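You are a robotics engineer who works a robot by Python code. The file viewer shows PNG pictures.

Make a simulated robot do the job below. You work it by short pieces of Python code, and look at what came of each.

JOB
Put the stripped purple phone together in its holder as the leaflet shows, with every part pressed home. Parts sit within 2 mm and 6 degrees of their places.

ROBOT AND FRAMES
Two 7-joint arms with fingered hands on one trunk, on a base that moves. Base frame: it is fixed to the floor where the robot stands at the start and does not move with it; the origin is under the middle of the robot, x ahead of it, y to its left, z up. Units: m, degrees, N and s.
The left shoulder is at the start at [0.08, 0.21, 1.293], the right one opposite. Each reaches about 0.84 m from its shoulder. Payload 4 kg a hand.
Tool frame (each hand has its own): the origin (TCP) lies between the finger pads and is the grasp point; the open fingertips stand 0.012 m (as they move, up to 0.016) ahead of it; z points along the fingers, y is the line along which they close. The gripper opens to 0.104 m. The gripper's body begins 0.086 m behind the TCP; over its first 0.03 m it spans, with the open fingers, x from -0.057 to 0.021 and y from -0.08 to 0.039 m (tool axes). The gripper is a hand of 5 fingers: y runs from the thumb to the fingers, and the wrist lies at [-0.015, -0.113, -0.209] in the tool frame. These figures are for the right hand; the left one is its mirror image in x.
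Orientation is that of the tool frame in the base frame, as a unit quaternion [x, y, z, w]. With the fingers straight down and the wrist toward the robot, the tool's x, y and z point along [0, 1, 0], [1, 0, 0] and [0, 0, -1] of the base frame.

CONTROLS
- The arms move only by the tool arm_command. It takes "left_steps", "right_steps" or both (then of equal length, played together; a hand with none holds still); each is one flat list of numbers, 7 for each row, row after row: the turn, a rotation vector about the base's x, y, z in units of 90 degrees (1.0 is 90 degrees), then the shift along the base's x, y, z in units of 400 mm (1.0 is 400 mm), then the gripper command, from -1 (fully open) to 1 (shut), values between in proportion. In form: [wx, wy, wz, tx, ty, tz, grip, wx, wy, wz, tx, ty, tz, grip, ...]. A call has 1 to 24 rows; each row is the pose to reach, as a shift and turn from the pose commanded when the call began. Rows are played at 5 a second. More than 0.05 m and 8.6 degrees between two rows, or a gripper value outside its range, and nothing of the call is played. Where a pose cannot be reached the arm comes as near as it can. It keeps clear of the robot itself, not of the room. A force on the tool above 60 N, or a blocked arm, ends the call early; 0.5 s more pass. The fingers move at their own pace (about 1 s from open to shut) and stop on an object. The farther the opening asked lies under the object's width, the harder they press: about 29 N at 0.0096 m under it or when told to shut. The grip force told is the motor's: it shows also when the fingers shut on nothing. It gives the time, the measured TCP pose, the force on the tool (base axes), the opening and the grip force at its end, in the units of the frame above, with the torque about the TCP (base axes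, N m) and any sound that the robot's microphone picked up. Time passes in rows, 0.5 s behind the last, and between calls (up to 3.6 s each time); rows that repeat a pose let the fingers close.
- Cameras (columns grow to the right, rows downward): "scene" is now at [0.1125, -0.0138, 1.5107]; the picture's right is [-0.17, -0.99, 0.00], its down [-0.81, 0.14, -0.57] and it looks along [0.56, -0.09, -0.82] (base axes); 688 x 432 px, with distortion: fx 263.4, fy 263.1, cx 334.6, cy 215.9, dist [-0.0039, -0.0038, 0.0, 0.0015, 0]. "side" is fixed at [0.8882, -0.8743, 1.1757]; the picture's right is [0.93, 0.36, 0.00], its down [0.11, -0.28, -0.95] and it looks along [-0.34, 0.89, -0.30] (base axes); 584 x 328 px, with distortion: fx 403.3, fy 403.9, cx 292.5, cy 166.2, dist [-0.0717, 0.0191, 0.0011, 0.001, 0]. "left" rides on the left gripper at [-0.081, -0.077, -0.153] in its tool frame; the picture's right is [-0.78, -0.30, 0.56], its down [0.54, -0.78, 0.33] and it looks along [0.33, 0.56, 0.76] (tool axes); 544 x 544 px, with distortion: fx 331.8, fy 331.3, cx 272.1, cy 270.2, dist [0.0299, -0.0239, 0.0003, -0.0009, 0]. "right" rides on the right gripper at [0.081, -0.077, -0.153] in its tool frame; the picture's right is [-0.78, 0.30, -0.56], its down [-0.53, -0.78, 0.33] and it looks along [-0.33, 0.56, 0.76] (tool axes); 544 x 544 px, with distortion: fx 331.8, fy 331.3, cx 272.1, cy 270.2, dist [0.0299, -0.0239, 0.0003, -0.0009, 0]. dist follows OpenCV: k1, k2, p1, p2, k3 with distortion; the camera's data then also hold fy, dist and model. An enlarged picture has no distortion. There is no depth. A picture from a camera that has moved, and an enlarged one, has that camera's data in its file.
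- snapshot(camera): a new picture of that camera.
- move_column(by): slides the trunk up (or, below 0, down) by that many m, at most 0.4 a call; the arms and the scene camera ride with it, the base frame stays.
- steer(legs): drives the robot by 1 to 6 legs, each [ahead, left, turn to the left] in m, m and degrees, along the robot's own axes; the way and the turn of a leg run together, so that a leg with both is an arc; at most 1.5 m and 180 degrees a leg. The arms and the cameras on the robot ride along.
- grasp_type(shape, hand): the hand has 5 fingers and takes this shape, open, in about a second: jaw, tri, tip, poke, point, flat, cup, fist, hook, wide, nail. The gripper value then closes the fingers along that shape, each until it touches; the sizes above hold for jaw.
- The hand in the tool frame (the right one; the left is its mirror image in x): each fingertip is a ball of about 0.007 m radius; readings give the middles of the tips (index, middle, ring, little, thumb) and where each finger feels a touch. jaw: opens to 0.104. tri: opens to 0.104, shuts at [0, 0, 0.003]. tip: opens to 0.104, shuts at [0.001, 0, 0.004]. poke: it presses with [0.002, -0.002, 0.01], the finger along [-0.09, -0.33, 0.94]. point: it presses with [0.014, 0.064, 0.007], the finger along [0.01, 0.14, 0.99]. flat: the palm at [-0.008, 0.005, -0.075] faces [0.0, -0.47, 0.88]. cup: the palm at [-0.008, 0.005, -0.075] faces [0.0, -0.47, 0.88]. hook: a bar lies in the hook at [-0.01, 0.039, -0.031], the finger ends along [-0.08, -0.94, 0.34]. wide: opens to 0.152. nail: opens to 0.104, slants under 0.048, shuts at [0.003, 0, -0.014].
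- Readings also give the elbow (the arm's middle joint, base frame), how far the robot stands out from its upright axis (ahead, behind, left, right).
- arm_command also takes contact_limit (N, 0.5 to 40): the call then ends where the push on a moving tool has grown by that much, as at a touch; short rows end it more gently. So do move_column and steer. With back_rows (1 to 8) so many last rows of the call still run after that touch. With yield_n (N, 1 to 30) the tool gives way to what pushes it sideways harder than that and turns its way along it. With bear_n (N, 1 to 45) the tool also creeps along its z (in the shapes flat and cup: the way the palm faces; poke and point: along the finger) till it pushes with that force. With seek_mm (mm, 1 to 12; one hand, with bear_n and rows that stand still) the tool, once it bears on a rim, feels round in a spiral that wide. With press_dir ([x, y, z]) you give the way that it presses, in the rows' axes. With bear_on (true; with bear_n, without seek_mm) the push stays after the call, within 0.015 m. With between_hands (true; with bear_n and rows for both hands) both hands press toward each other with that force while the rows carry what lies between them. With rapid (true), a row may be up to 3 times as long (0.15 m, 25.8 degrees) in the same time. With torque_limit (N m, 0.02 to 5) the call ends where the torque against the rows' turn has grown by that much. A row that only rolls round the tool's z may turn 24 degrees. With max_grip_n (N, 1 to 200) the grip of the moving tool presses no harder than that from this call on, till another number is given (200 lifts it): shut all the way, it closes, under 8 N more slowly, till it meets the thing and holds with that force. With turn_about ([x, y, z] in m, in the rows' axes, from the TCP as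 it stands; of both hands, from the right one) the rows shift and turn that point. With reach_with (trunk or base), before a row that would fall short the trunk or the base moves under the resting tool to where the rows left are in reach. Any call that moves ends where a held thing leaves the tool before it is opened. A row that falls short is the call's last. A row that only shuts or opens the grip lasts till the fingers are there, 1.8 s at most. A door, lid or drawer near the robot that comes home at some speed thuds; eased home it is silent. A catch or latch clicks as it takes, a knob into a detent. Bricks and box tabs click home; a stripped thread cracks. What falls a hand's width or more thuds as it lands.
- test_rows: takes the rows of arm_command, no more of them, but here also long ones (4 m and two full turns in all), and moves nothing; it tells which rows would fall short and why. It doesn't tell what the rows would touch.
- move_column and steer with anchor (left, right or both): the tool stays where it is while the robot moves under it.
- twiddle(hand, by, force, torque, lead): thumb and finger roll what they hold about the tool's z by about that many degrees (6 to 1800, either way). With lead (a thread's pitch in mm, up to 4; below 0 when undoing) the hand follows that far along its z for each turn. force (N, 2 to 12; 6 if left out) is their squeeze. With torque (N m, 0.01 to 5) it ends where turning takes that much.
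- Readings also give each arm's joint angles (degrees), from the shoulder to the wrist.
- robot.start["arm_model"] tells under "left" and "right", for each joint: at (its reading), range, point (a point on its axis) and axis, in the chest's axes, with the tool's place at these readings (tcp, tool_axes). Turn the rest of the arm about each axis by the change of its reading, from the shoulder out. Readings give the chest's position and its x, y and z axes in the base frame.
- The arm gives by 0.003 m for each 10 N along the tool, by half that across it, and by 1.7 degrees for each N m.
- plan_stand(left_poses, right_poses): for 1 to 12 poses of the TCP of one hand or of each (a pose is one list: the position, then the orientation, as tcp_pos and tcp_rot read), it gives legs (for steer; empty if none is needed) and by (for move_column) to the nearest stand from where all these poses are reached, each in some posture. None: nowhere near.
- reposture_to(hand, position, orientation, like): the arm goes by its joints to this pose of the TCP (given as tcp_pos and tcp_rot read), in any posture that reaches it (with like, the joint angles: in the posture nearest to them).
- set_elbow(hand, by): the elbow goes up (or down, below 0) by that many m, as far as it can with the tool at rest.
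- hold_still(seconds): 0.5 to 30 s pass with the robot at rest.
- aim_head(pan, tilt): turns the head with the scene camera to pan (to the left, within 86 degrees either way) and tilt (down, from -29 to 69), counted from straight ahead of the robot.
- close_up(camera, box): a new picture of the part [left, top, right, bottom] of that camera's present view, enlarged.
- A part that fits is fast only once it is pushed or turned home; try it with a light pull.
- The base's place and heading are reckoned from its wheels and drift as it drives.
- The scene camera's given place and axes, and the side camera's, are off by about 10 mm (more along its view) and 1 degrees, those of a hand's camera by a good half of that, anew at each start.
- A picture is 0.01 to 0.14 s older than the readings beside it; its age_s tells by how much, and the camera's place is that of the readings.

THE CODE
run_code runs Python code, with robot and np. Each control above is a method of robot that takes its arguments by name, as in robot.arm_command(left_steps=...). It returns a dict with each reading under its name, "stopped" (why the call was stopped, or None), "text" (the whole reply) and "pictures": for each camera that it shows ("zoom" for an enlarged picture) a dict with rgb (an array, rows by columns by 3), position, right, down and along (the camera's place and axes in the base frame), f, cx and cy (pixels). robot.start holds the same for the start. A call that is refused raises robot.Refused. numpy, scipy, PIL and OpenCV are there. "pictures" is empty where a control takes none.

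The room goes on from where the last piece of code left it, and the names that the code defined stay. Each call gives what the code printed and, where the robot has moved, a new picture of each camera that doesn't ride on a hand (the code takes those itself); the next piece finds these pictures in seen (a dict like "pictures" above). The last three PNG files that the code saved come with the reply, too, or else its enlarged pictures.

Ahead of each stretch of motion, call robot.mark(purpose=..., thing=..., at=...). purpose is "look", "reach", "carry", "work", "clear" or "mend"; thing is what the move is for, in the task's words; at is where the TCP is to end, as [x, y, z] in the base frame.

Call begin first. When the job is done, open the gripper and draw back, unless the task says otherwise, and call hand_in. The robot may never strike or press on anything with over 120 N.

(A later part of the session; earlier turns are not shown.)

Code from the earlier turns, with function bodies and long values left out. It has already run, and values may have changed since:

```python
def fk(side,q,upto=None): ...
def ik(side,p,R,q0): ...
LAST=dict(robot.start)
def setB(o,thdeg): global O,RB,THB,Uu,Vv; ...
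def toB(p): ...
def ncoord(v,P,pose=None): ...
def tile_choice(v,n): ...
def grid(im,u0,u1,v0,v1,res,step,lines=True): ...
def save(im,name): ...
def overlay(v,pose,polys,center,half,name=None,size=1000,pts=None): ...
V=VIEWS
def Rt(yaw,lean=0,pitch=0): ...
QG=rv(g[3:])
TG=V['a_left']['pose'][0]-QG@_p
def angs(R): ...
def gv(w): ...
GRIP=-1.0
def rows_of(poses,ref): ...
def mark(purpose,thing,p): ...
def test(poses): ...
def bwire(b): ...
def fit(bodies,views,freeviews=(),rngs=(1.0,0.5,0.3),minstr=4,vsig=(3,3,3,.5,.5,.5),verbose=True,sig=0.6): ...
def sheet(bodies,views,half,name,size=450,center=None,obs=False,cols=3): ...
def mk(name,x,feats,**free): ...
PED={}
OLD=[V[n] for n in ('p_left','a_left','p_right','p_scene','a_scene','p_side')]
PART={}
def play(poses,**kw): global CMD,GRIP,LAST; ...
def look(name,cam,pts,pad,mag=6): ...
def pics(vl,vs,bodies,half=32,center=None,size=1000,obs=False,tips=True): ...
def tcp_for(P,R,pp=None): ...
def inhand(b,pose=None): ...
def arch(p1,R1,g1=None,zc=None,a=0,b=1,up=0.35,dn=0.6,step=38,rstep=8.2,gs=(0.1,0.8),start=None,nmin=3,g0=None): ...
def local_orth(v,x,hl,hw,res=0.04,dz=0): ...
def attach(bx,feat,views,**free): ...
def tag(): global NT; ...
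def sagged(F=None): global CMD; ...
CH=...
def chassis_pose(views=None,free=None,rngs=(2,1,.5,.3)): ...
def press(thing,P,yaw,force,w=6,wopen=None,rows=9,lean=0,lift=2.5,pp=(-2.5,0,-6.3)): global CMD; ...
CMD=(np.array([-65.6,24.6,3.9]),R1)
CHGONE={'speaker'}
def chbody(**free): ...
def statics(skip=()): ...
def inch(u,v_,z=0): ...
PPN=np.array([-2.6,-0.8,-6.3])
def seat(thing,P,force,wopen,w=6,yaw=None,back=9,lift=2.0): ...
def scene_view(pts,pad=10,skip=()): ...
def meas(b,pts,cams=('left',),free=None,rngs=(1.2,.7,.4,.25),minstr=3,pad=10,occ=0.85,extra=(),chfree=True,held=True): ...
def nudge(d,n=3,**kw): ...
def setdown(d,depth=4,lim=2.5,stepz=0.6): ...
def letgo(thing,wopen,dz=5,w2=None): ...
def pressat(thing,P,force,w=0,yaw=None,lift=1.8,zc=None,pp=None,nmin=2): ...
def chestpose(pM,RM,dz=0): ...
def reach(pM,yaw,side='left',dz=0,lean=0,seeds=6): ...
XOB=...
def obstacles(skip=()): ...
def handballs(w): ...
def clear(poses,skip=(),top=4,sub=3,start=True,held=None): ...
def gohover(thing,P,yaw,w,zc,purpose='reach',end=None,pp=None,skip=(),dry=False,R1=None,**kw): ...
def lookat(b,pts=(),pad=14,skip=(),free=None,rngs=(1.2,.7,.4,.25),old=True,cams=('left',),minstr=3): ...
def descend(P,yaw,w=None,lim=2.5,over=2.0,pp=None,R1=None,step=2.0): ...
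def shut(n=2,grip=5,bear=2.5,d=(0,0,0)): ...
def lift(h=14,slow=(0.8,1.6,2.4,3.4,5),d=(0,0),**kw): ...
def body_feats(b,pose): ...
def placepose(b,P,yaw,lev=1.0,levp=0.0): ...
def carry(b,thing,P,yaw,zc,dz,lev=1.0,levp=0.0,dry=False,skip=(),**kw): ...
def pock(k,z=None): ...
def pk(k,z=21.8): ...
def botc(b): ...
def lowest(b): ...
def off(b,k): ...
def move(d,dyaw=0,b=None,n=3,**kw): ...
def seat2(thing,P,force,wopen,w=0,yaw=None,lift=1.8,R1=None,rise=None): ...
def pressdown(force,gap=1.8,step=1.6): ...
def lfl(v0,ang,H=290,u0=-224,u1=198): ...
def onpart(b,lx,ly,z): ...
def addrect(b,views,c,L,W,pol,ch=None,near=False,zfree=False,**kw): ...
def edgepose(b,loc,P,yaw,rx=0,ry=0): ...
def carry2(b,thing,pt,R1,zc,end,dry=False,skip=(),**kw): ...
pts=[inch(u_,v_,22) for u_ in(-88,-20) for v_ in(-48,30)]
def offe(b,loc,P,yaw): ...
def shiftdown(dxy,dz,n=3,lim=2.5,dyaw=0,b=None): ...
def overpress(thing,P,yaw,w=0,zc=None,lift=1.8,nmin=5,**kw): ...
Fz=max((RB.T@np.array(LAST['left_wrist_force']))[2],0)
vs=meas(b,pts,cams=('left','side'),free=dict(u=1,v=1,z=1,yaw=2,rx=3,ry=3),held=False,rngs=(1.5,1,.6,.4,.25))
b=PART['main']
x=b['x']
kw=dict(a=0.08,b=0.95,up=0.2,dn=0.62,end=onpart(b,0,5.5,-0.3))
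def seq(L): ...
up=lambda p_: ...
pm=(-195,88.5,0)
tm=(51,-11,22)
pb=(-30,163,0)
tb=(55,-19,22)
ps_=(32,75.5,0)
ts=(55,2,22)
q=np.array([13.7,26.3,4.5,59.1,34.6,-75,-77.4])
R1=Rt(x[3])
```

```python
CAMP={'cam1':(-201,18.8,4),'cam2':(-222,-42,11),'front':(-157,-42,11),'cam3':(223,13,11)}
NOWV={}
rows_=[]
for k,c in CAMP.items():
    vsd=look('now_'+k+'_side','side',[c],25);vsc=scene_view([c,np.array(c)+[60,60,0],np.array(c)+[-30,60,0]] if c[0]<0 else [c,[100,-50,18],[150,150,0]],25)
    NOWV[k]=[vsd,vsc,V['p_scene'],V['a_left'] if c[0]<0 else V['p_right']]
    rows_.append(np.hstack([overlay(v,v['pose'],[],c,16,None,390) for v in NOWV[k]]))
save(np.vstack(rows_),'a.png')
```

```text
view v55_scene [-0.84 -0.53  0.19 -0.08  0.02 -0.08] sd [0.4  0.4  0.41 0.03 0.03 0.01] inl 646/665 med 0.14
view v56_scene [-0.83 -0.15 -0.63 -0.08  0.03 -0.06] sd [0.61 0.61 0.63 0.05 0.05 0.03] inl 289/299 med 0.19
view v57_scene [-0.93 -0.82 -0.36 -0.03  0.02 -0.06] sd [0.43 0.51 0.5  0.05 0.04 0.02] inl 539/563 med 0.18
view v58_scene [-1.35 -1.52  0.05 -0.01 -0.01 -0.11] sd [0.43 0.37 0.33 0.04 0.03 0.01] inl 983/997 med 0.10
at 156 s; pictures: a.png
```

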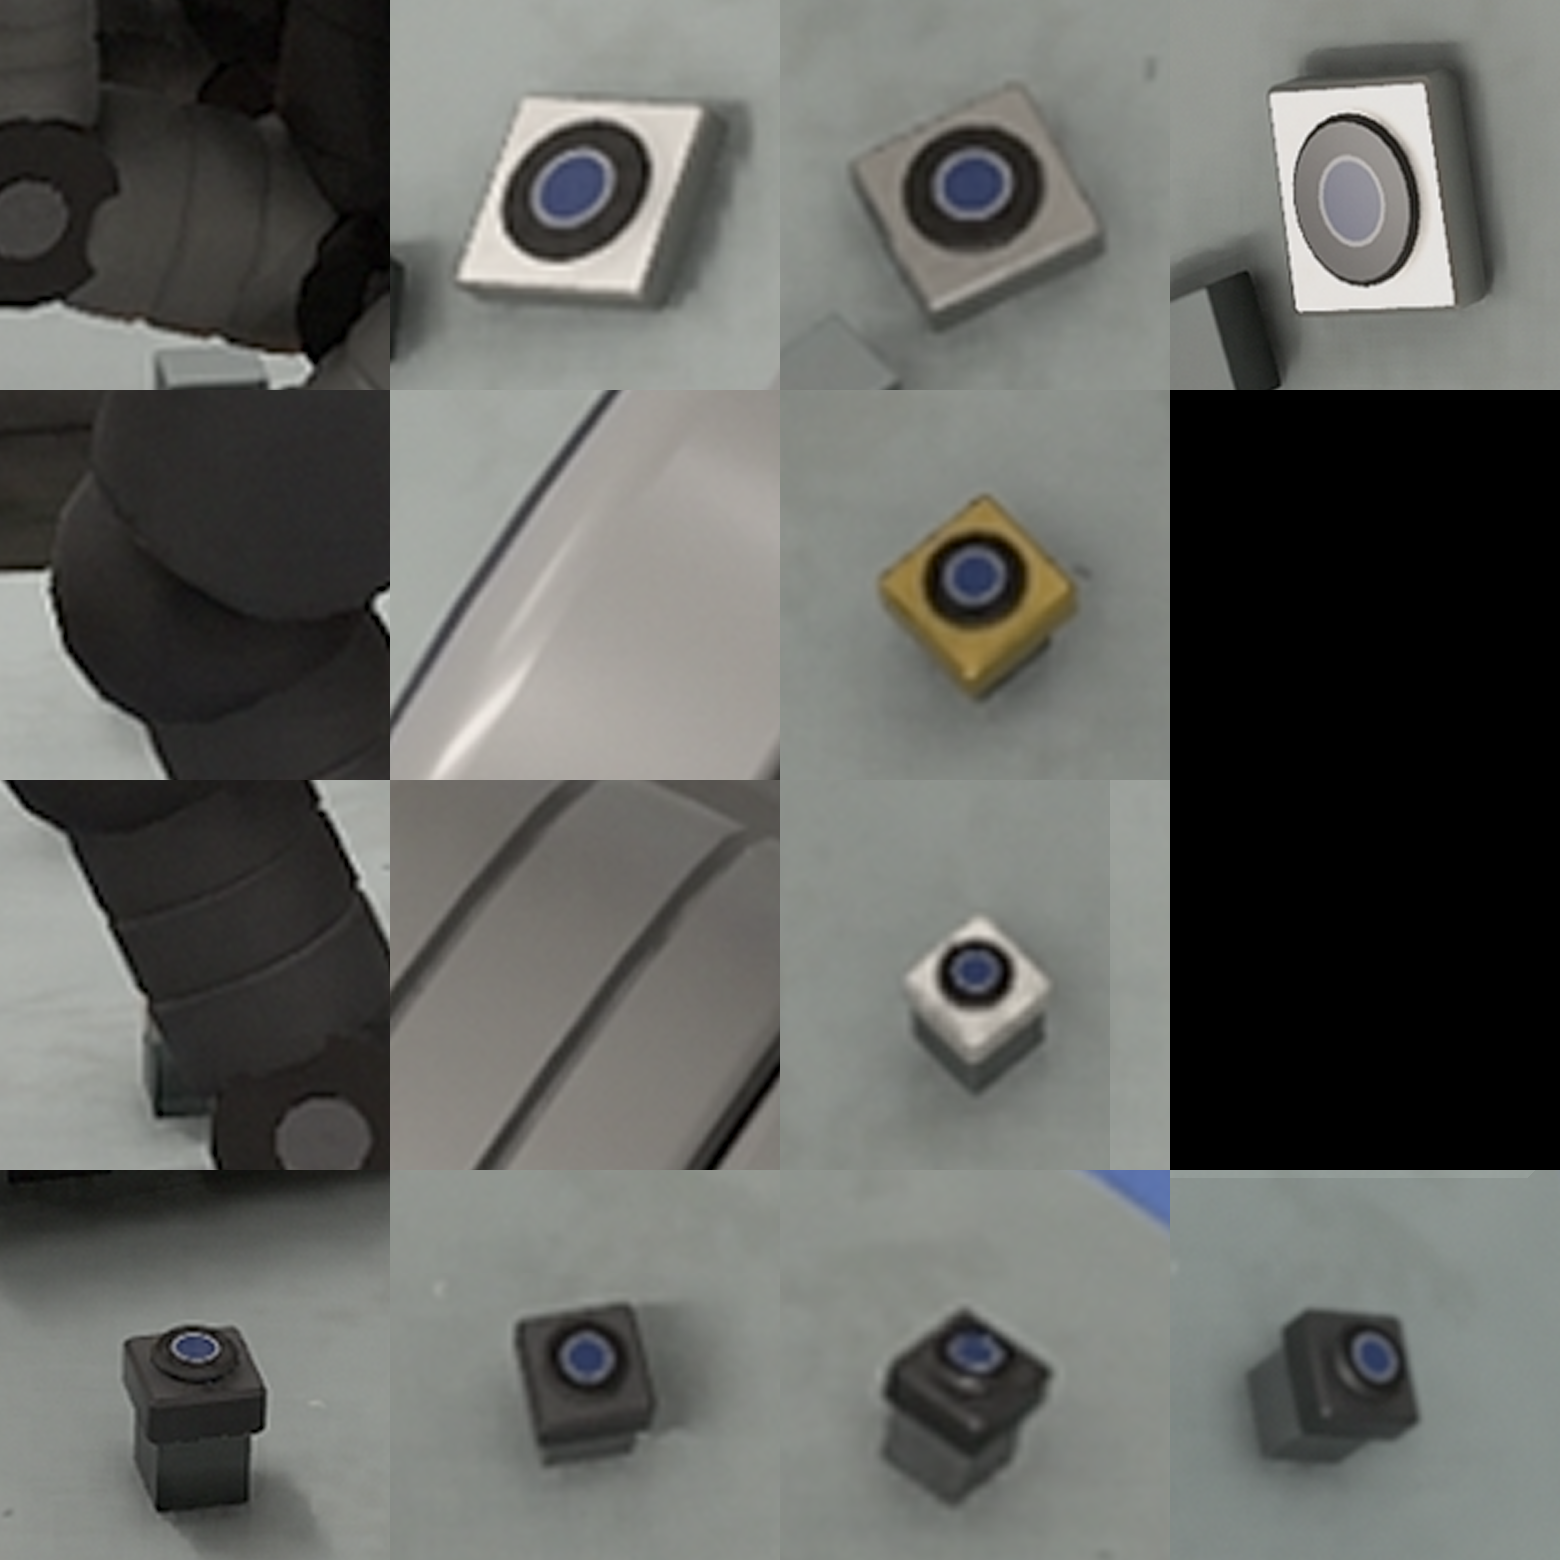

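```python
OLDV=[V[k] if isinstance(k,str) else k for k in OLD]
def sees(v,c):
    return tile_choice(v,ncoord(v,np.array([c],float)))[1][0]>20 and (np.array(c)-v['pose'][0])@v['pose'][1][:,2]>0
CV={'cam1':[NOWV['cam1'][1],V['p_scene'],V['a_left'],V['p_left'],V['p_side'],V['a_scene']],'cam2':[V['p_scene'],V['p_left'],V['p_side'],V['a_scene']],'front':[V['p_scene'],V['p_left'],V['p_side'],V['a_scene']],'cam3':NOWV['cam3']+[V['p_side'],V['a_scene']]}
ini={'cam1':[-201,18.6,4.8,-12,0,0,16,16,4.8],'cam2':[-222,-42,11,0,0,0,12,12,4],'front':[-157,-42,11.5,0,0,0,9,9,3.2],'cam3':[223,13,11.5,0,0,0,10,10,3.6]}
rows_=[];CAMB={}
for k in ini:
    vv_=[v for v in CV[k] if sees(v,CAMP[k])];CV[k]=vv_;L_=ini[k][6]
    ln=mk('lens',ini[k][:2]+[ini[k][2]+1,0,0,0,L_*.37,L_*.37,0],[('disc',dict(pol=1,ch=[-.7,-.3,1]))],u=2,v=2,z=2)
    fit([ln],vv_,rngs=(1.5,1,.6),minstr=3,sig=2,verbose=False);ln['free'].update(L=.3,W=.3);fit([ln],vv_,rngs=(.4,.3),minstr=3)
    bb=mk(k,ln['x'][:2]+[ln['x'][2]-1]+ini[k][3:],[('sil',dict(pol=0,mar=1,step=.5))],u=.2,v=.2,z=1,yaw=5,H=.7)
    fit([bb],vv_,rngs=(1,.6,.4,.3),minstr=3);bb['lens']=ln['x'];CAMB[k]=bb
    ims=[overlay(v,v['pose'],bwire(bb)+bwire(ln),bb['x'][:3],14,None,300) for v in vv_[:5]]
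    rows_.append(np.hstack(ims+[ims[0]*0]*(5-len(ims))))
save(np.vstack(rows_),'a.png')
```

```text
lens     [-201.1    18.82    6.1     0.      0.      0.      5.37    5.37    0.  ] sd [0.02 0.02 0.03 0.04 0.04] v55_scene:40/0.21 p_scene:40/0.35 a_left:40/0.17 p_left:40/0.04 p_side:40/0.10
cam1     [-201.27   18.72    3.49  -13.59    0.      0.     16.     16.      3.3 ] sd [0.01 0.01 0.03 0.12 0.05] v55_scene:96/0.22 p_scene:105/0.31 a_left:86/0.40 p_left:116/0.39 p_side:69/0.57 a_scene:1/1.34
lens     [-221.96  -42.07   13.04    0.      0.      0.      3.99    3.96    0.  ] sd [0.07 0.06 0.05 0.14 0.12] p_scene:40/0.12 p_side:40/0.16
cam2     [-221.97  -42.02   11.46   -0.49    0.      0.     12.     12.      4.16] sd [0.05 0.04 0.07 0.55 0.09] p_scene:75/0.11 p_side:80/0.29
lens     [-157.02  -42.02   12.05    0.      0.      0.      3.06    2.83    0.  ] sd [0.05 0.04 0.05 0.1  0.09] p_scene:40/0.05 p_side:40/0.17 a_scene:40/0.12
front    [-157.01  -42.14   10.35   -0.4     0.      0.      9.      9.      0.24] sd [0.04 0.04 0.09 0.64 0.1 ] p_scene:57/0.30 p_side:49/0.15 a_scene:60/0.11
lens     [222.91  13.    12.63   0.     0.     0.     3.21   3.14   0.  ] sd [0.03 0.02 0.03 0.06 0.05] now_cam3_side:40/0.08 v58_scene:40/0.14 p_scene:40/0.27 p_right:40/0.17 p_side:40/0.09 a_scene:40/0.17
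cam3     [222.93  12.99  10.65  -0.03   0.     0.    10.    10.     3.33] sd [0.02 0.02 0.04 0.32 0.05] now_cam3_side:61/0.13 v58_scene:68/0.21 p_scene:68/0.16 p_right:67/0.27 p_side:62/0.17 a_scene:68/0.23
at 156 s; pictures: a.png
```

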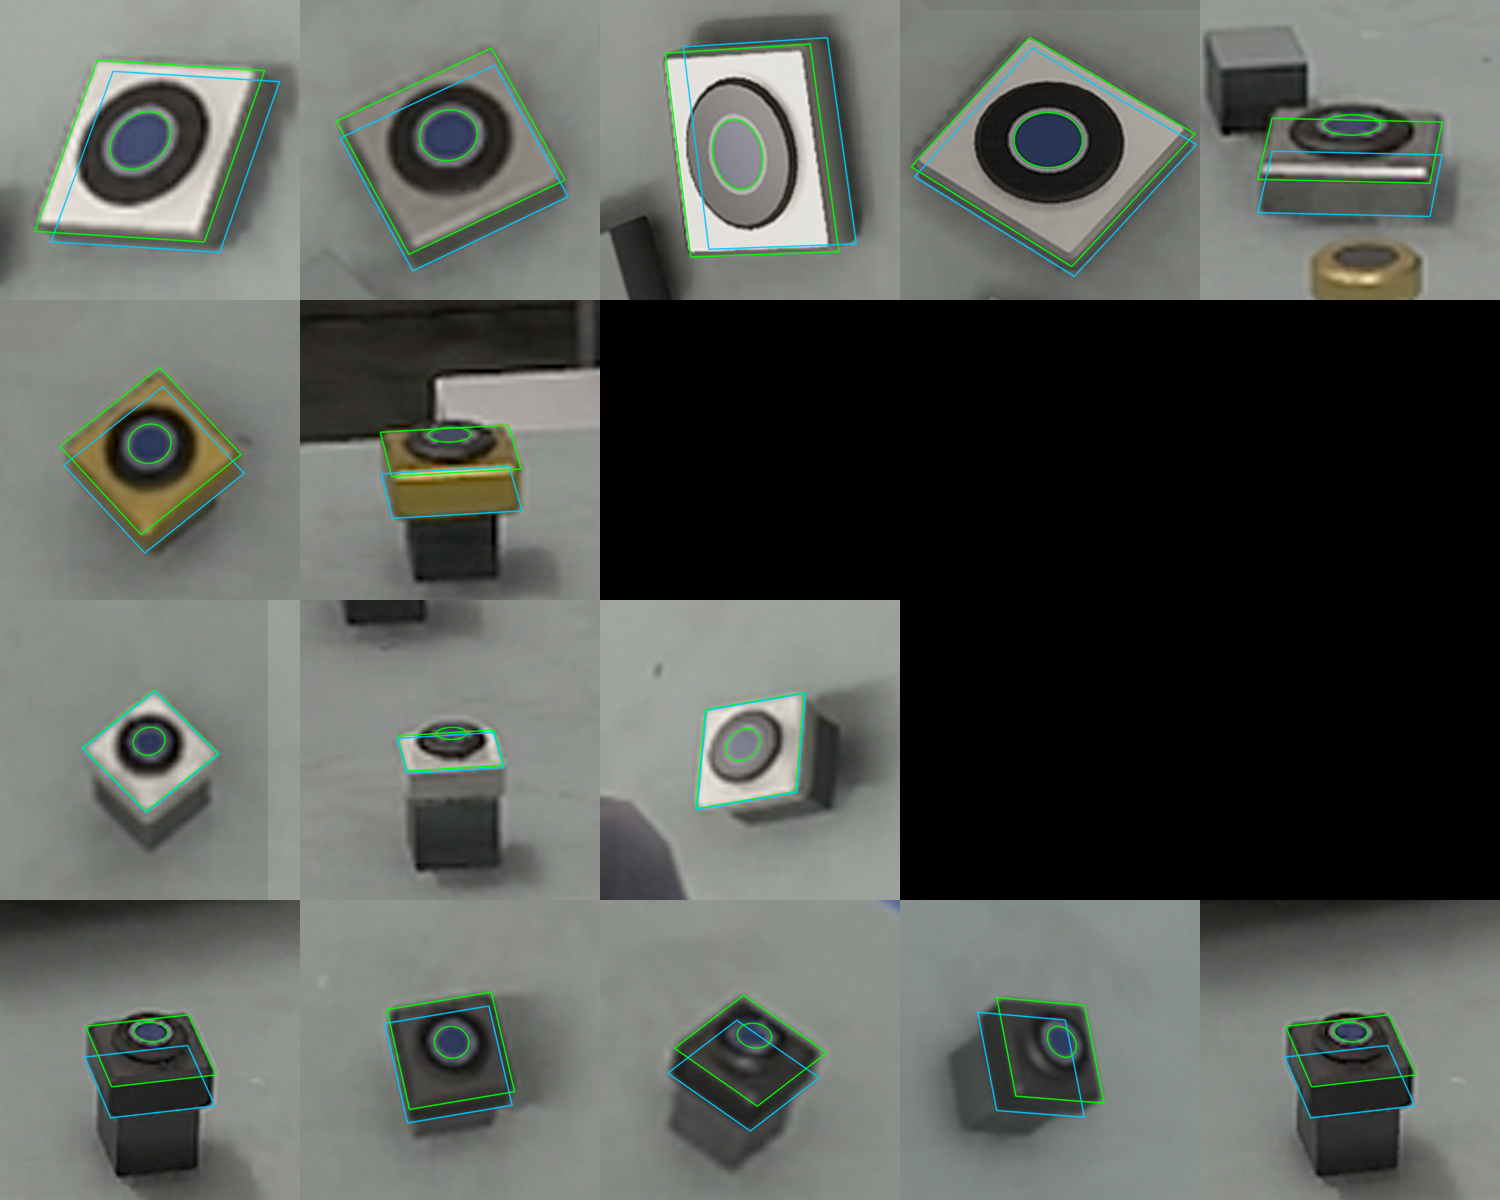

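```python
XOB['cam1']=(-201.1,18.8,-13.6,16,16,0,5.2)
b=PART['main'];x=b['x']
gohover('mainboard',onpart(b,-0.5,0,7.5),x[3],44.5,34,a=0.12,b=0.9,up=0.3,dn=0.5,nmin=9,end=onpart(b,-0.5,0,0))
pts=[PED[k]['x'][:3] for k in ('pH','pI','pB')]+[[-157,13,7],[-105,131,9]]
vs=lookat(b,pts,cams=('left','side'),free=dict(u=.5,v=.5,yaw=1));pics(vs[0],vs[1],[b],half=55)
im=local_orth(vs[0],b['x'],17,24,0.045,dz=0.3);save(grid((255*(im/255.)**.7).astype(np.uint8),-17,17,-24,24,0.045,2,False),'c.png')
```

```text
clear: main 8.0(idx@7.0), pB 8.2(idx@7.0), cam1 8.4(thumb@7.0), pH 9.1(thumb@7.0), usb 12.5(idx@0.0)  n=8
t=157.8 stop: None | tcp [-199.32   87.11    2.09] ang [-10.51   0.17  -0.49] F [-1.3 -0.6  0.6] w 44.4 gf 0.0 idx [ -0.9  29.2 -13.8] th [ -1.3 -30.1 -14.7]
   > left joints allow a turn about the tool's z of: [50.0, -210.0]
    err [-1.44 -2.75  0.89] [-0.45  0.25  0.02]
view v59_left [-0.31 -0.13  0.14  0.08  0.04 -0.04] sd [0.09 0.09 0.1  0.04 0.03 0.01] inl 259/360 med 0.66
   true tcp [-198.73   87.06    1.14] [-10.58   0.2   -0.49]  read-true [-0.59  0.05  0.94] [ 0.06 -0.04 -0.  ]
main     [-195.05   88.41    1.49  -10.48    0.      0.     30.01   43.86    1.45] sd [0.01 0.01 0.04] v59_left:67/0.41 v59_side:100/0.34
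at 158 s; pictures: scene, side, a.png, b.png, c.png
```

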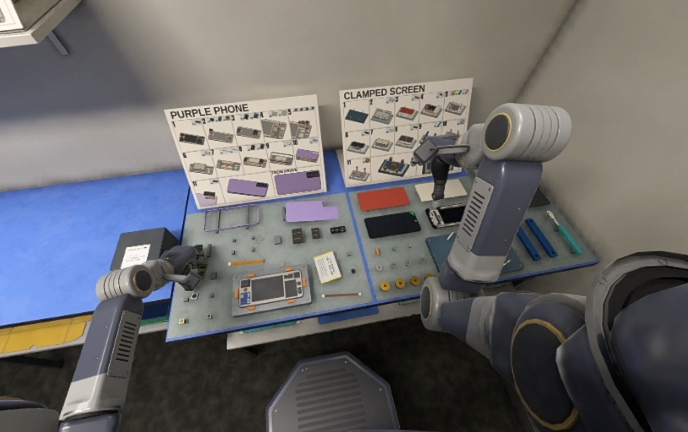

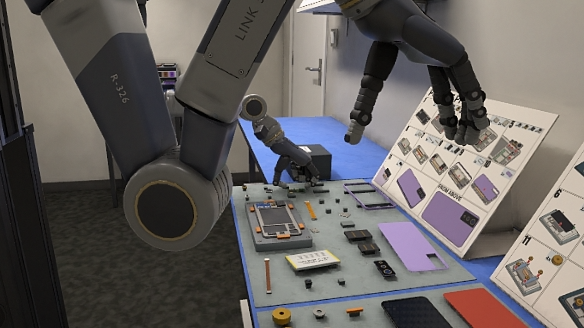

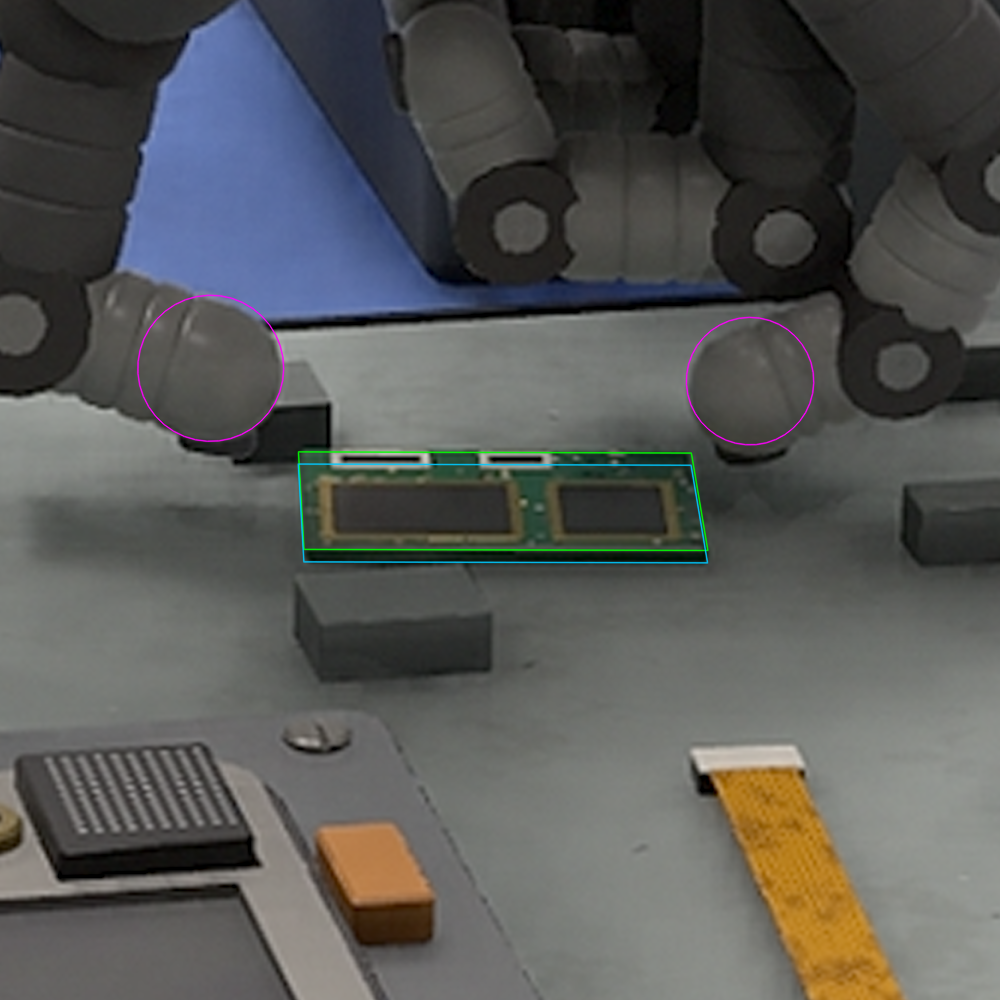

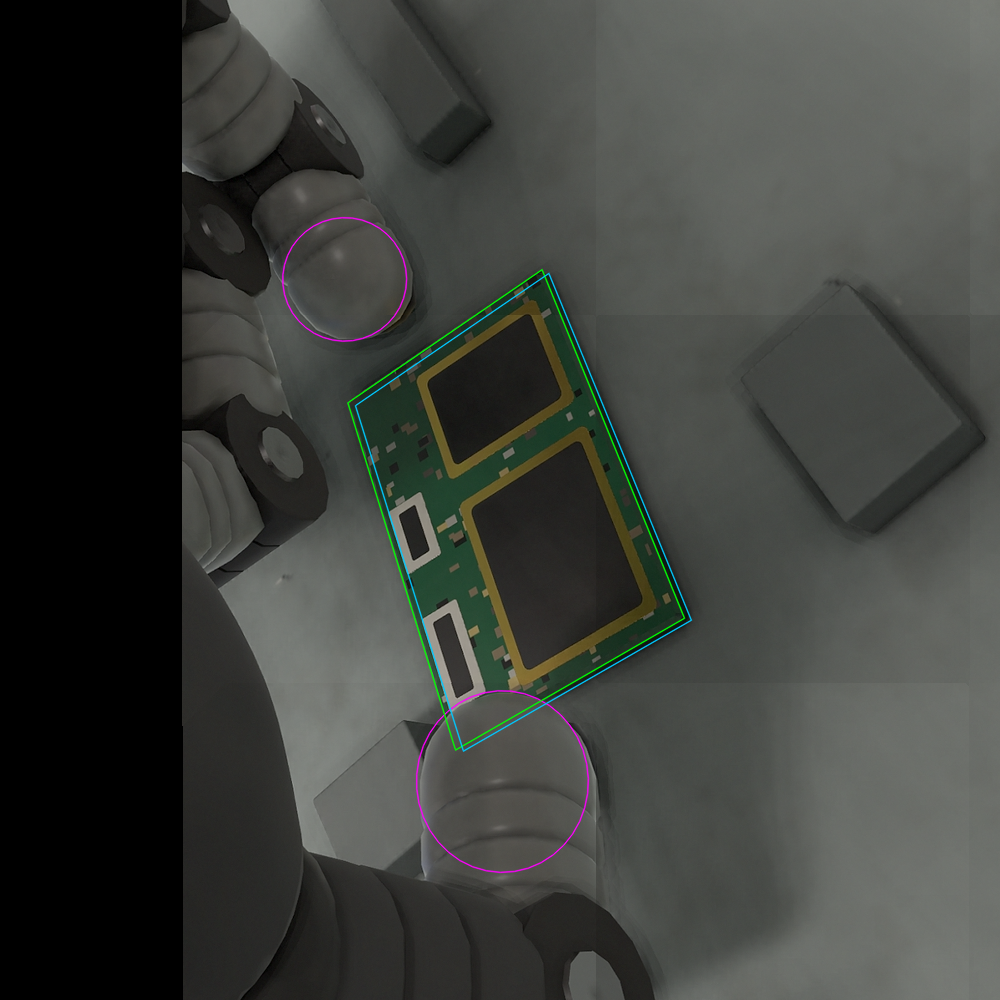

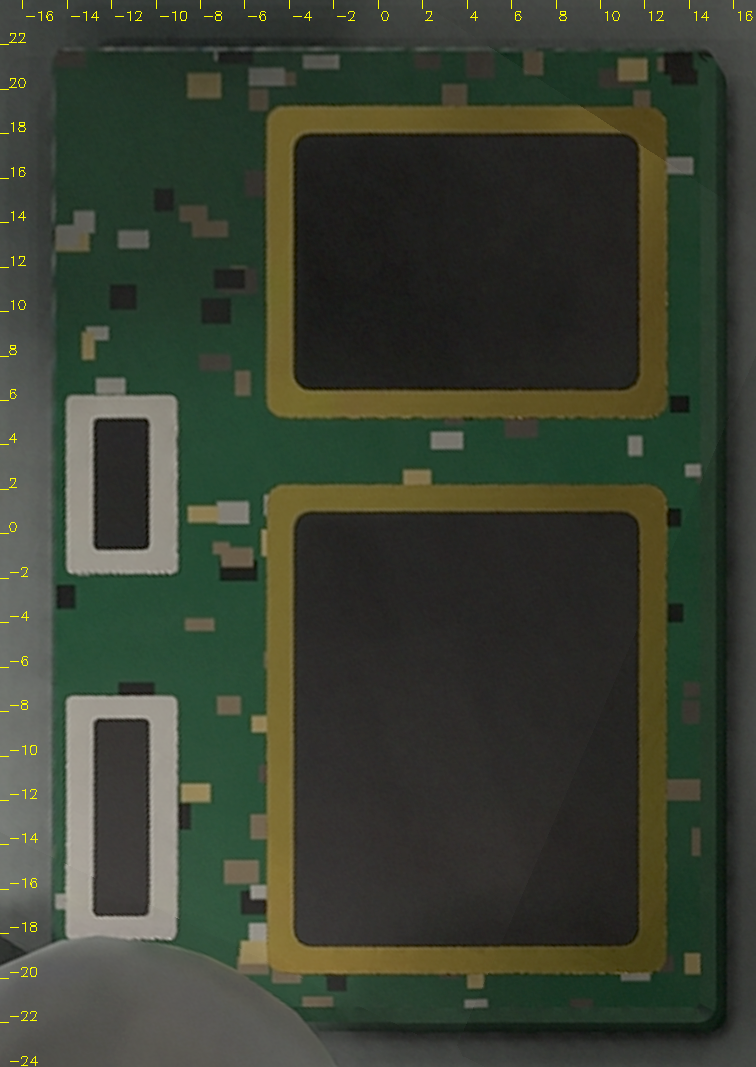

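```python
gold=[.8,.3,-.9]
def R_(cx,cy,L,W,pol,ch=None,near=False,mar=0.9): return ('rect',dict(c=np.array([cx,cy,0.]),L=L,W=W,pol=pol,ch=ch,near=near,mar=mar,step=0.8))
b['feats']=[R_(-11.5,2,5,8,1),R_(-11.5,-13,5,11,1),R_(-11.5,2,2.54,5.94,-1,near=True),R_(-11.5,-13,2.54,8.94,-1,near=True),
            R_(4,12,18,14,1,gold),R_(4,-9,18,22,1,gold),R_(4,12,15.5,11.55,-1,gold,True),R_(4,-9,15.5,19.55,-1,gold,True)]
RF=R_;b['x'][2]=1.75;b['x'][6:9]=[30,44,1.6];b['free']=dict(u=.5,v=.5,z=.3,yaw=1);fit([b],vs+b['vs']+[V['p_scene'],V['p_left']],rngs=(.6,.4,.25),minstr=3)
sheet([b],[vs[0],V['p_left']],30,'c.png',size=780)
x=b['x'];d0=tcp_for(onpart(b,-0.5,0,0),Rt(x[3]),PPN)-CMD[0]
descend(onpart(b,-0.5,0,-0.2)-np.r_[d0[:2]*0.15,0],x[3],over=1.6)
shut()
vs=lookat(b,pts,cams=('left','side'),free=dict(u=2,v=2,yaw=5,z=.5,rx=2,ry=2),rngs=(2,1.2,.7,.4,.25),skip=['main']);inhand(b);pics(vs[0],vs[1],[b],half=42)
```

```text
main     [-194.97   88.52    1.96  -10.49    0.      0.     30.     44.      1.6 ] sd [0.01 0.01 0.01 0.02] v59_left:396/0.14 v59_side:216/0.47 now_main_side:186/0.44 v46_scene:226/0.27 p_scene:225/0.32 p_left:223/0.07
  cmd [ 0.73  2.4  -7.64]
t=159.6 stop: stopped in row 5 (left hand): the force on the tool changed by as much as was asked; the commanded pose now lies on the row's line, as far along as the tool got | tcp [-196.81   91.58   -5.01] ang [-10.51   0.    -0.11] F [ 0.1 -0.6  0.2] w 44.4 gf 0.2 idx [ -0.9  29.2 -13.8] th [ -1.3 -30.1 -14.7]
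   > left joints allow a turn about the tool's z of: [50.0, -210.0]
   > stopped in row 5 (left hand): the force on the tool changed by as much as was asked; the commanded pose now lies on the row's line, as far along as the tool got
    err [1.19 2.12 3.09] [-0.11  0.02 -0.03]
t=161.2 stop: None | tcp [-196.81   91.58   -5.21] ang [-10.51   0.    -0.11] F [ 0.9 -0.1  2.5] w 39.1 gf 5.0 idx [ -1.5  25.8 -13.7] th [ -1.8 -27.7 -15.6]
   > left_mean force: [-0.09, -0.03, 2.59]
   > left_touch: [[0.0016, 0.0217, -0.0075], -, -, -, [0.0017, -0.0221, -0.007]]
   > left joints allow a turn about the tool's z of: [50.0, -210.0]
    err [ 0.   0.  -0.2] [0. 0. 0.]
view v60_left [-0.12 -0.76  0.2   0.06 -0.02 -0.02] sd [0.09 0.07 0.1  0.03 0.03 0.01] inl 213/252 med 0.48
   true tcp [-197.16   90.82   -5.99] [-10.55   0.07   0.02]  read-true [0.35 0.75 0.79] [ 0.04 -0.06 -0.13]
main     [-194.32   89.91    1.81  -11.63   -0.     -0.09   30.     44.      1.6 ] sd [0.02 0.02 0.03 0.03 0.04 0.04] v60_left:363/0.13 v60_side:196/0.32
   in hand [-2.96 -0.37 -7.8 ]
at 161 s; pictures: scene, side, c.png, a.png, b.png
```

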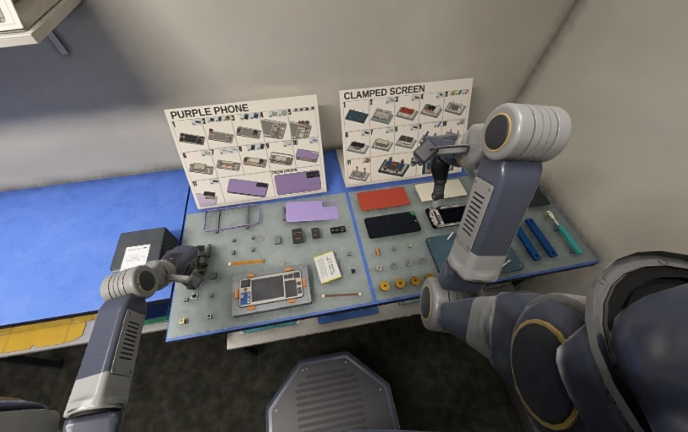

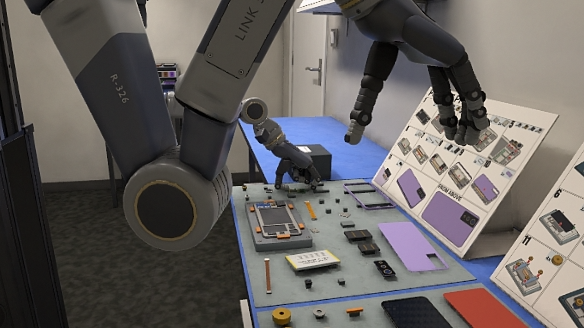

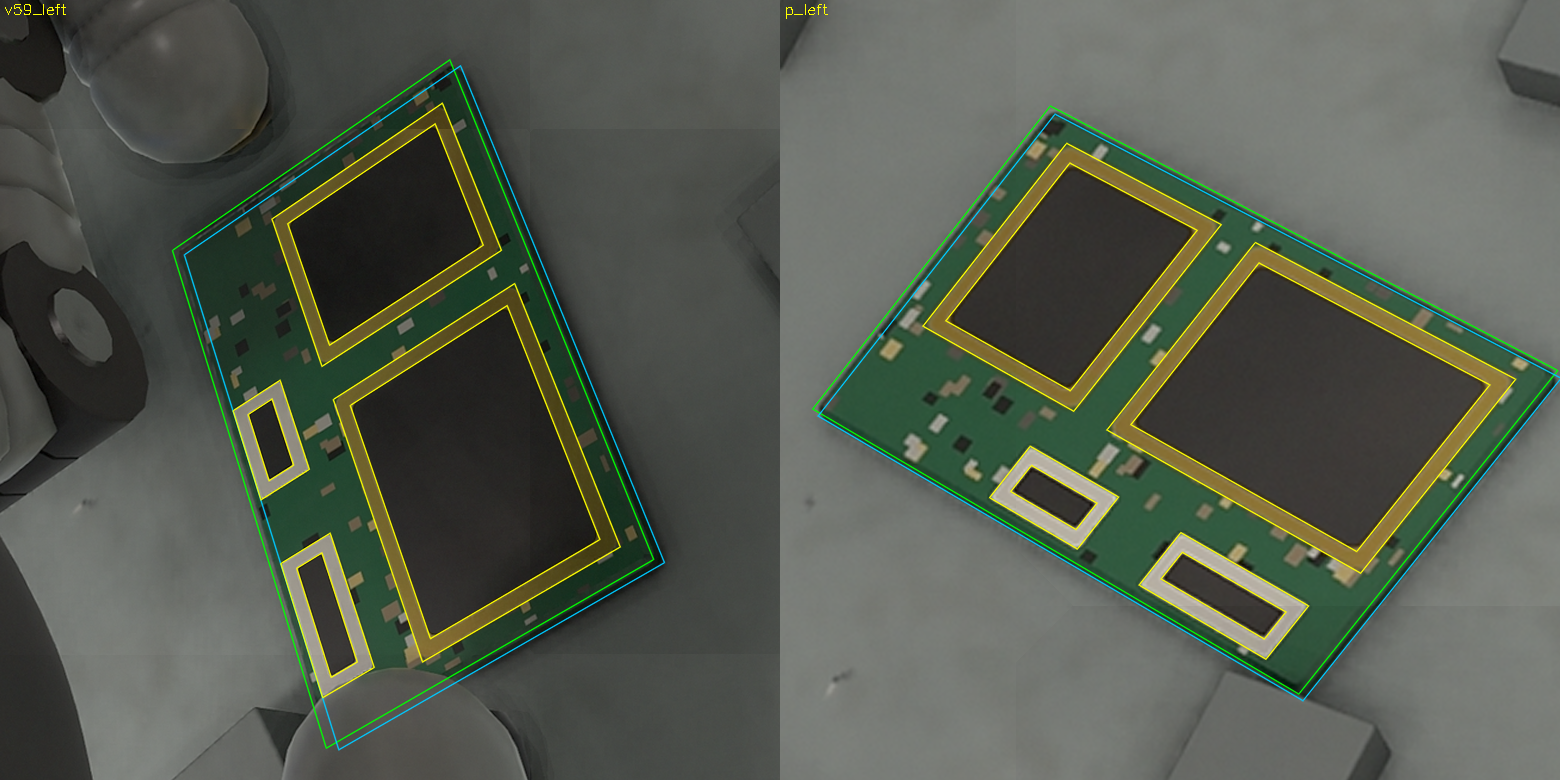

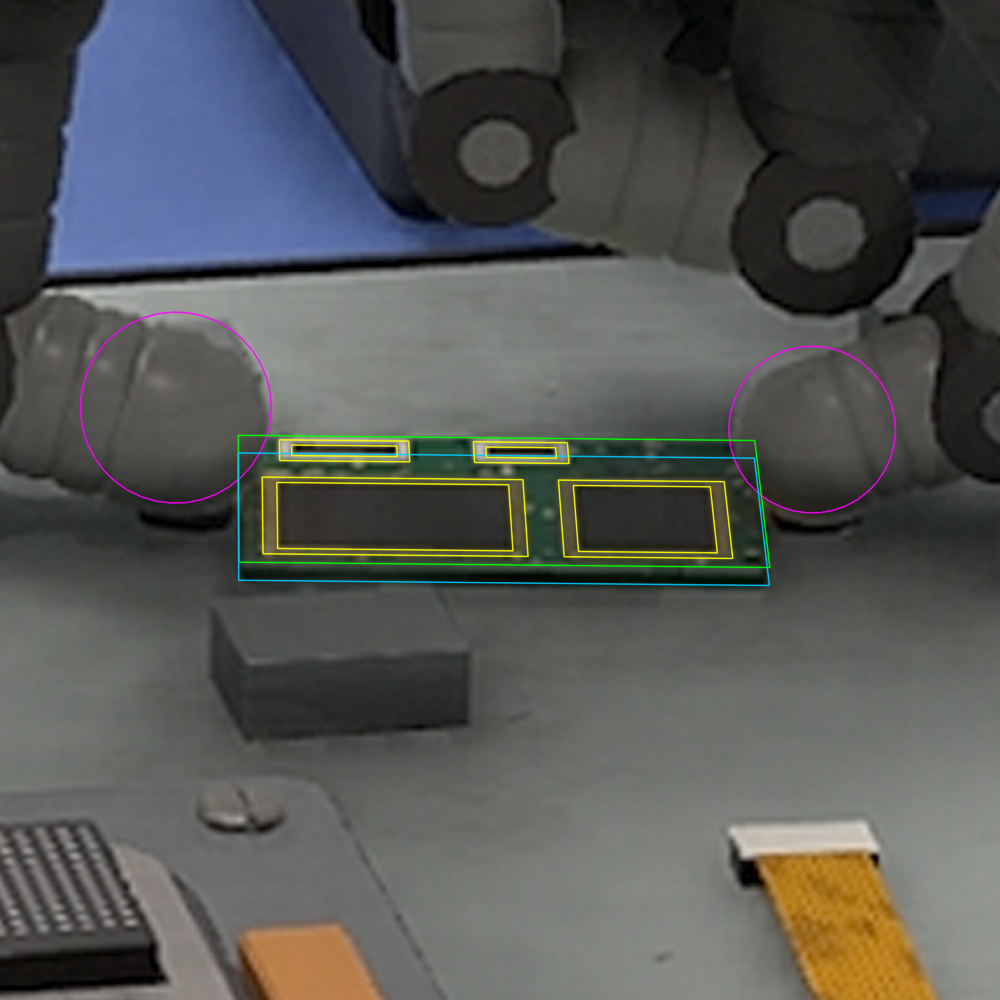

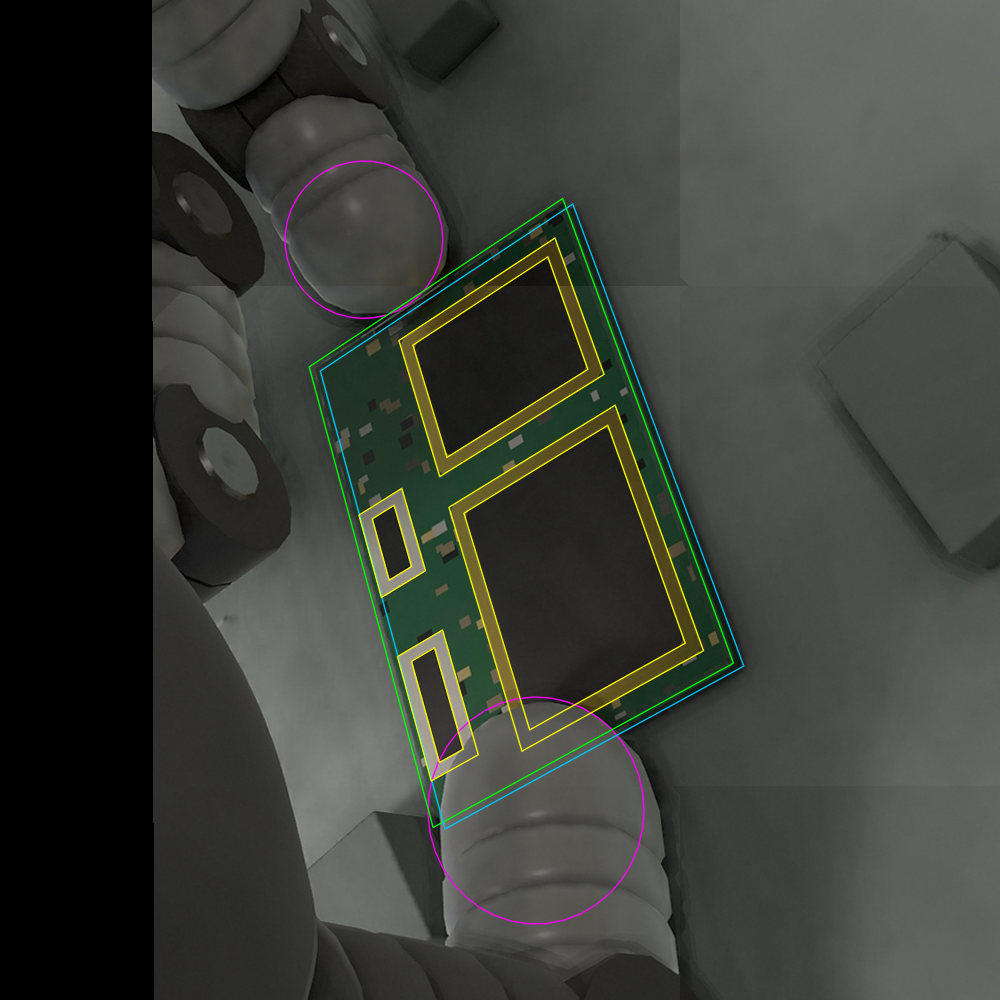

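```python
def liftcarry(b,thing,P,yaw,zc,dz,slow=(0.9,2.0,4.0),sag=True,dry=False,skip=(),ry=0,lev=1.0,**kw):
    if sag: sagged()
    p0,Ra=CMD;pre=[(p0+[0,0,z_],Ra,GRIP) for z_ in slow]
    pt,R1=placepose(b,np.array(P,float)+[0,0,dz],yaw,lev,0);k=dict(a=0.08,b=0.95,up=0.25,dn=0.7,nmin=8);k.update(kw)
    ps_=pre+arch(pt,R1,None,zc=zc,start=(pre[-1][0],Ra) if pre else None,**k);print('  to',np.round(pt,2),np.round(angs(R1),1));clear(ps_[len(pre):],skip=list(skip)+[b['name']],held=b,top=6,start=False)
    if dry: test(ps_);return ps_
    mark('carry',thing,pt-[0,0,dz]);return play(ps_)
b['x'][8]=1.8;b['gone']=True;b['wgrip']=39
liftcarry(b,'mainboard',inch(51,-11,23.7),CH['x'][3],36,3.6,nmin=12,a=0.1,dn=0.75)
pts=[inch(u_,v_,22) for u_ in(20,92) for v_ in(-48,36)]
vs=meas(b,pts,cams=('left','side'),free=dict(u=1,v=1,z=.5,yaw=2,rx=2,ry=3));off(b,'main');pics(vs[0],vs[1],[b,pk('main')],half=38)
```

```text
to [ 48.42 -10.32  19.5 ] [1.1 0.2 0. ]
  clear: earP 2.7(part@11.0), chassis 3.7(part@11.0), s4 3.9(thumb@11.0), pH 6.6(part@0.0), plate 7.6(part@11.0), s2 11.0(idx@11.0)  n=12
t=164.9 stop: None | tcp [ 48.8  -11.2   21.07] ang [ 0.95 -0.14  0.09] F [-0.1 -0.2 -0.1] w 37.6 gf 4.7 idx [ -1.5  25.8 -13.7] th [ -1.8 -27.7 -15.6]
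   > left_touch: [[0.0039, 0.021, -0.0077], -, -, -, [0.0014, -0.0214, -0.0071]]
   > left joints allow a turn about the tool's z of: [80.0, -180.0]
    err [ 0.37 -0.88  1.57] [ 0.1  -0.29 -0.13]
view v61_left [ 0.39  0.05 -0.08  0.03 -0.02  0.11] sd [0.09 0.07 0.09 0.03 0.03 0.02] inl 389/524 med 0.32
   true tcp [ 49.22 -11.55  20.31] [ 1.1  -0.14  0.09]  read-true [-0.42  0.35  0.76] [-0.15  0.    0.  ]
   chassis [ 0.44  0.39 21.8  -0.04]
main     [ 52.25 -11.83  27.51   0.05  -0.2    2.71  30.    44.     1.8 ] sd [0.02 0.02 0.03 0.03 0.04 0.05] v61_left:383/0.17 v61_side:218/0.19
   in hand [-3.07 -0.38 -7.31]
   need [-0.78  1.24] dyaw -0.09 bottom z [26.5  26.35 25.08 24.93]
at 165 s; pictures: scene, side, a.png, b.png
```

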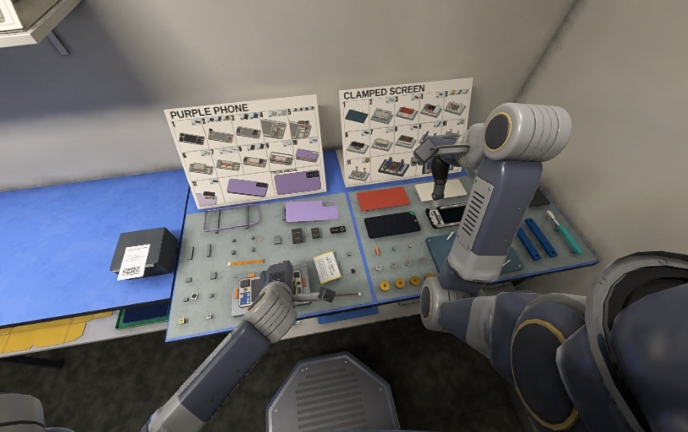

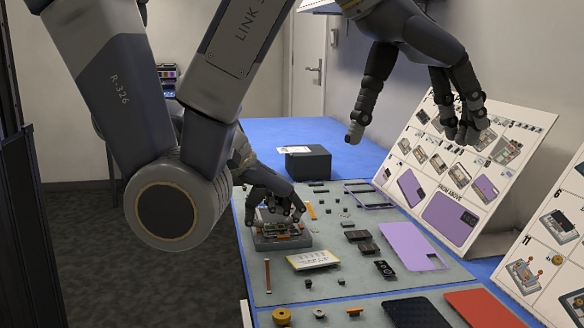

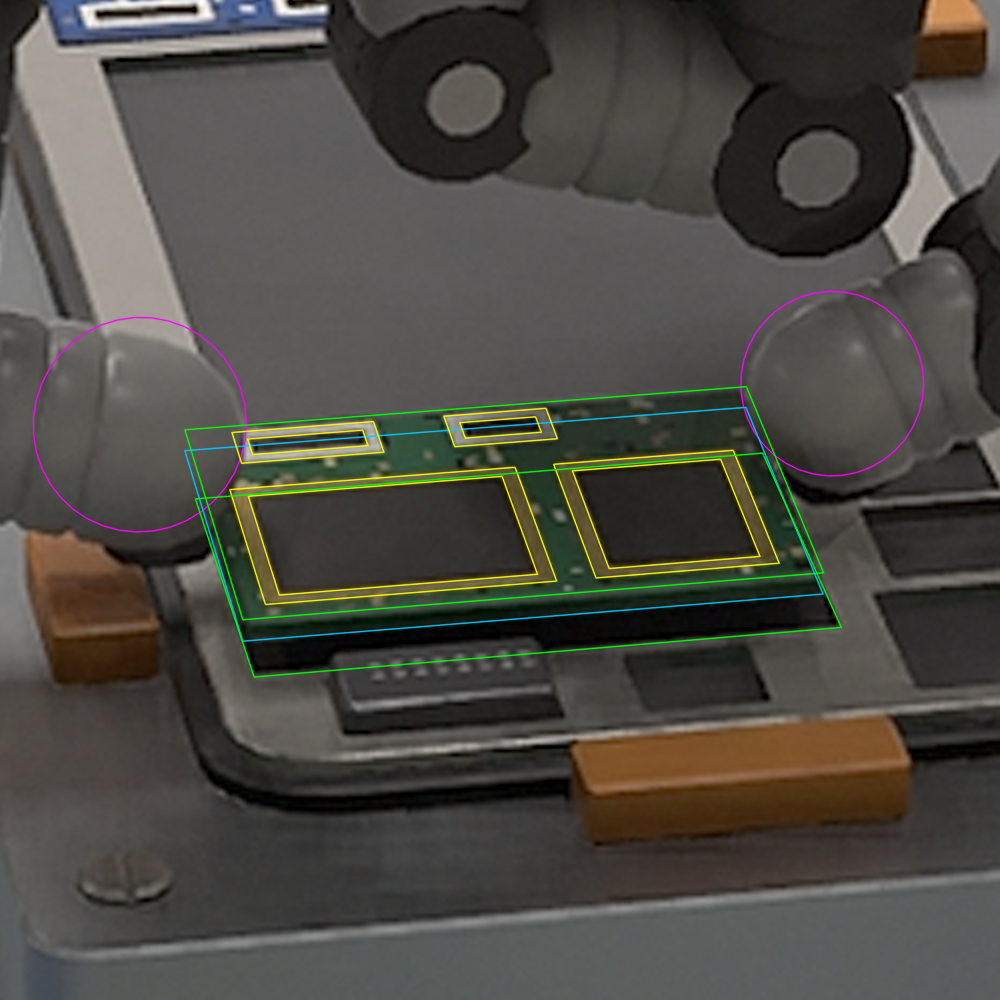

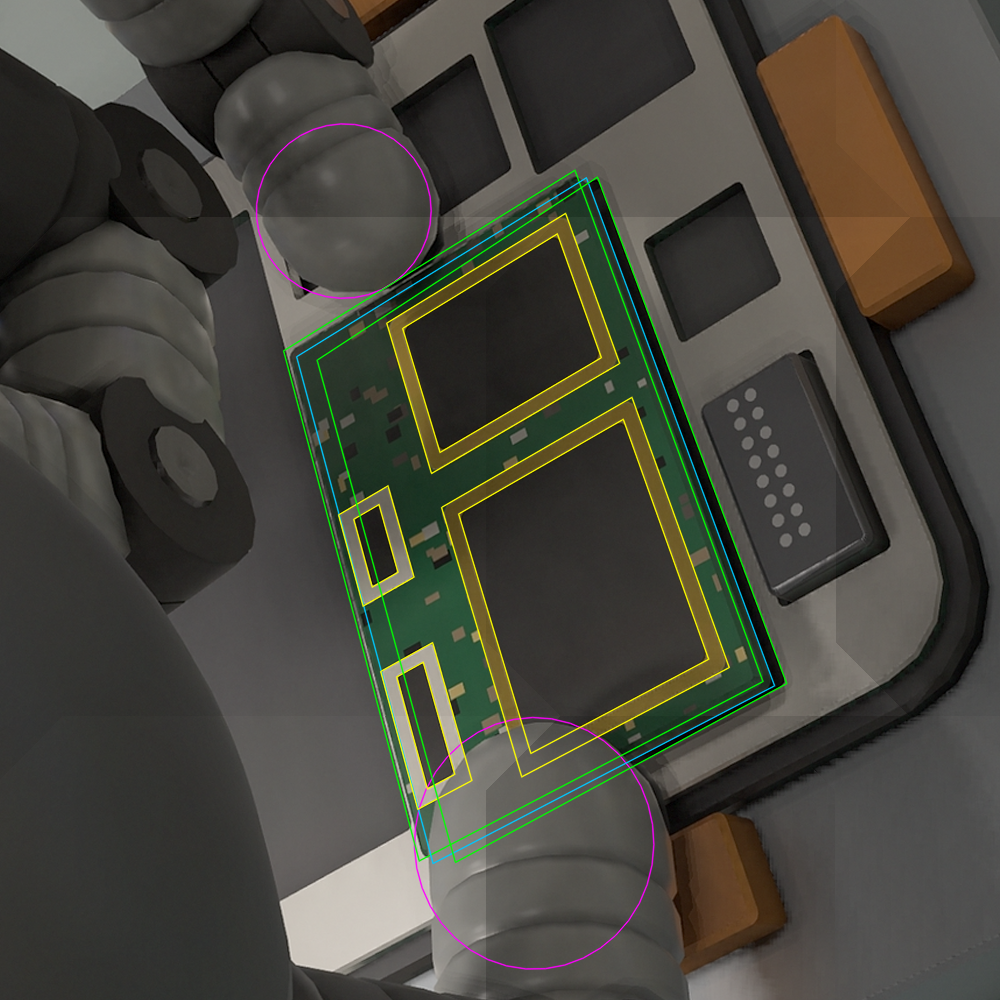

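```python
move([-0.42,0.68,-2.3],contact_limit=2.5)
vs=meas(b,pts,cams=('left','side'),free=dict(u=1,v=1,z=.5,yaw=2,rx=2,ry=3));d,dy=off(b,'main')
```

```text
cmd [-0.42  0.68 -2.3 ] 0
t=166.0 stop: None | tcp [ 48.74 -10.92  17.37] ang [ 0.95 -0.19 -0.01] F [-0.1 -0.2  0.2] w 37.6 gf 5.7 idx [ -1.5  25.8 -13.7] th [ -1.8 -27.7 -15.6]
   > left_touch: [[0.0033, 0.0222, -0.008], -, -, -, [0.0018, -0.0216, -0.0072]]
   > left joints allow a turn about the tool's z of: [80.0, -180.0]
    err [-0.03 -0.11 -0.52] [-0.15 -0.1  -0.13]
view v62_left [0.45 0.5  0.02 0.04 0.05 0.09] sd [0.08 0.06 0.08 0.02 0.03 0.01] inl 413/528 med 0.23
   true tcp [ 49.13 -10.45  17.69] [ 1.06 -0.06  0.03]  read-true [-0.39 -0.47 -0.31] [-0.11 -0.13 -0.04]
   chassis [ 0.45  0.36 21.8  -0.03]
main     [ 51.99 -10.72  25.27   0.13  -0.16  -0.58  30.    44.     1.8 ] sd [0.02 0.02 0.03 0.03 0.04 0.04] v62_left:381/0.16 v62_side:217/0.26
   in hand [-2.88 -0.31 -7.61]
   need [-0.62  0.11] dyaw -0.16 bottom z [23.38 23.25 23.68 23.56]
at 166 s; pictures: scene, side, 1000_zoom.png, 1001_zoom.png, 1002_zoom.png
```

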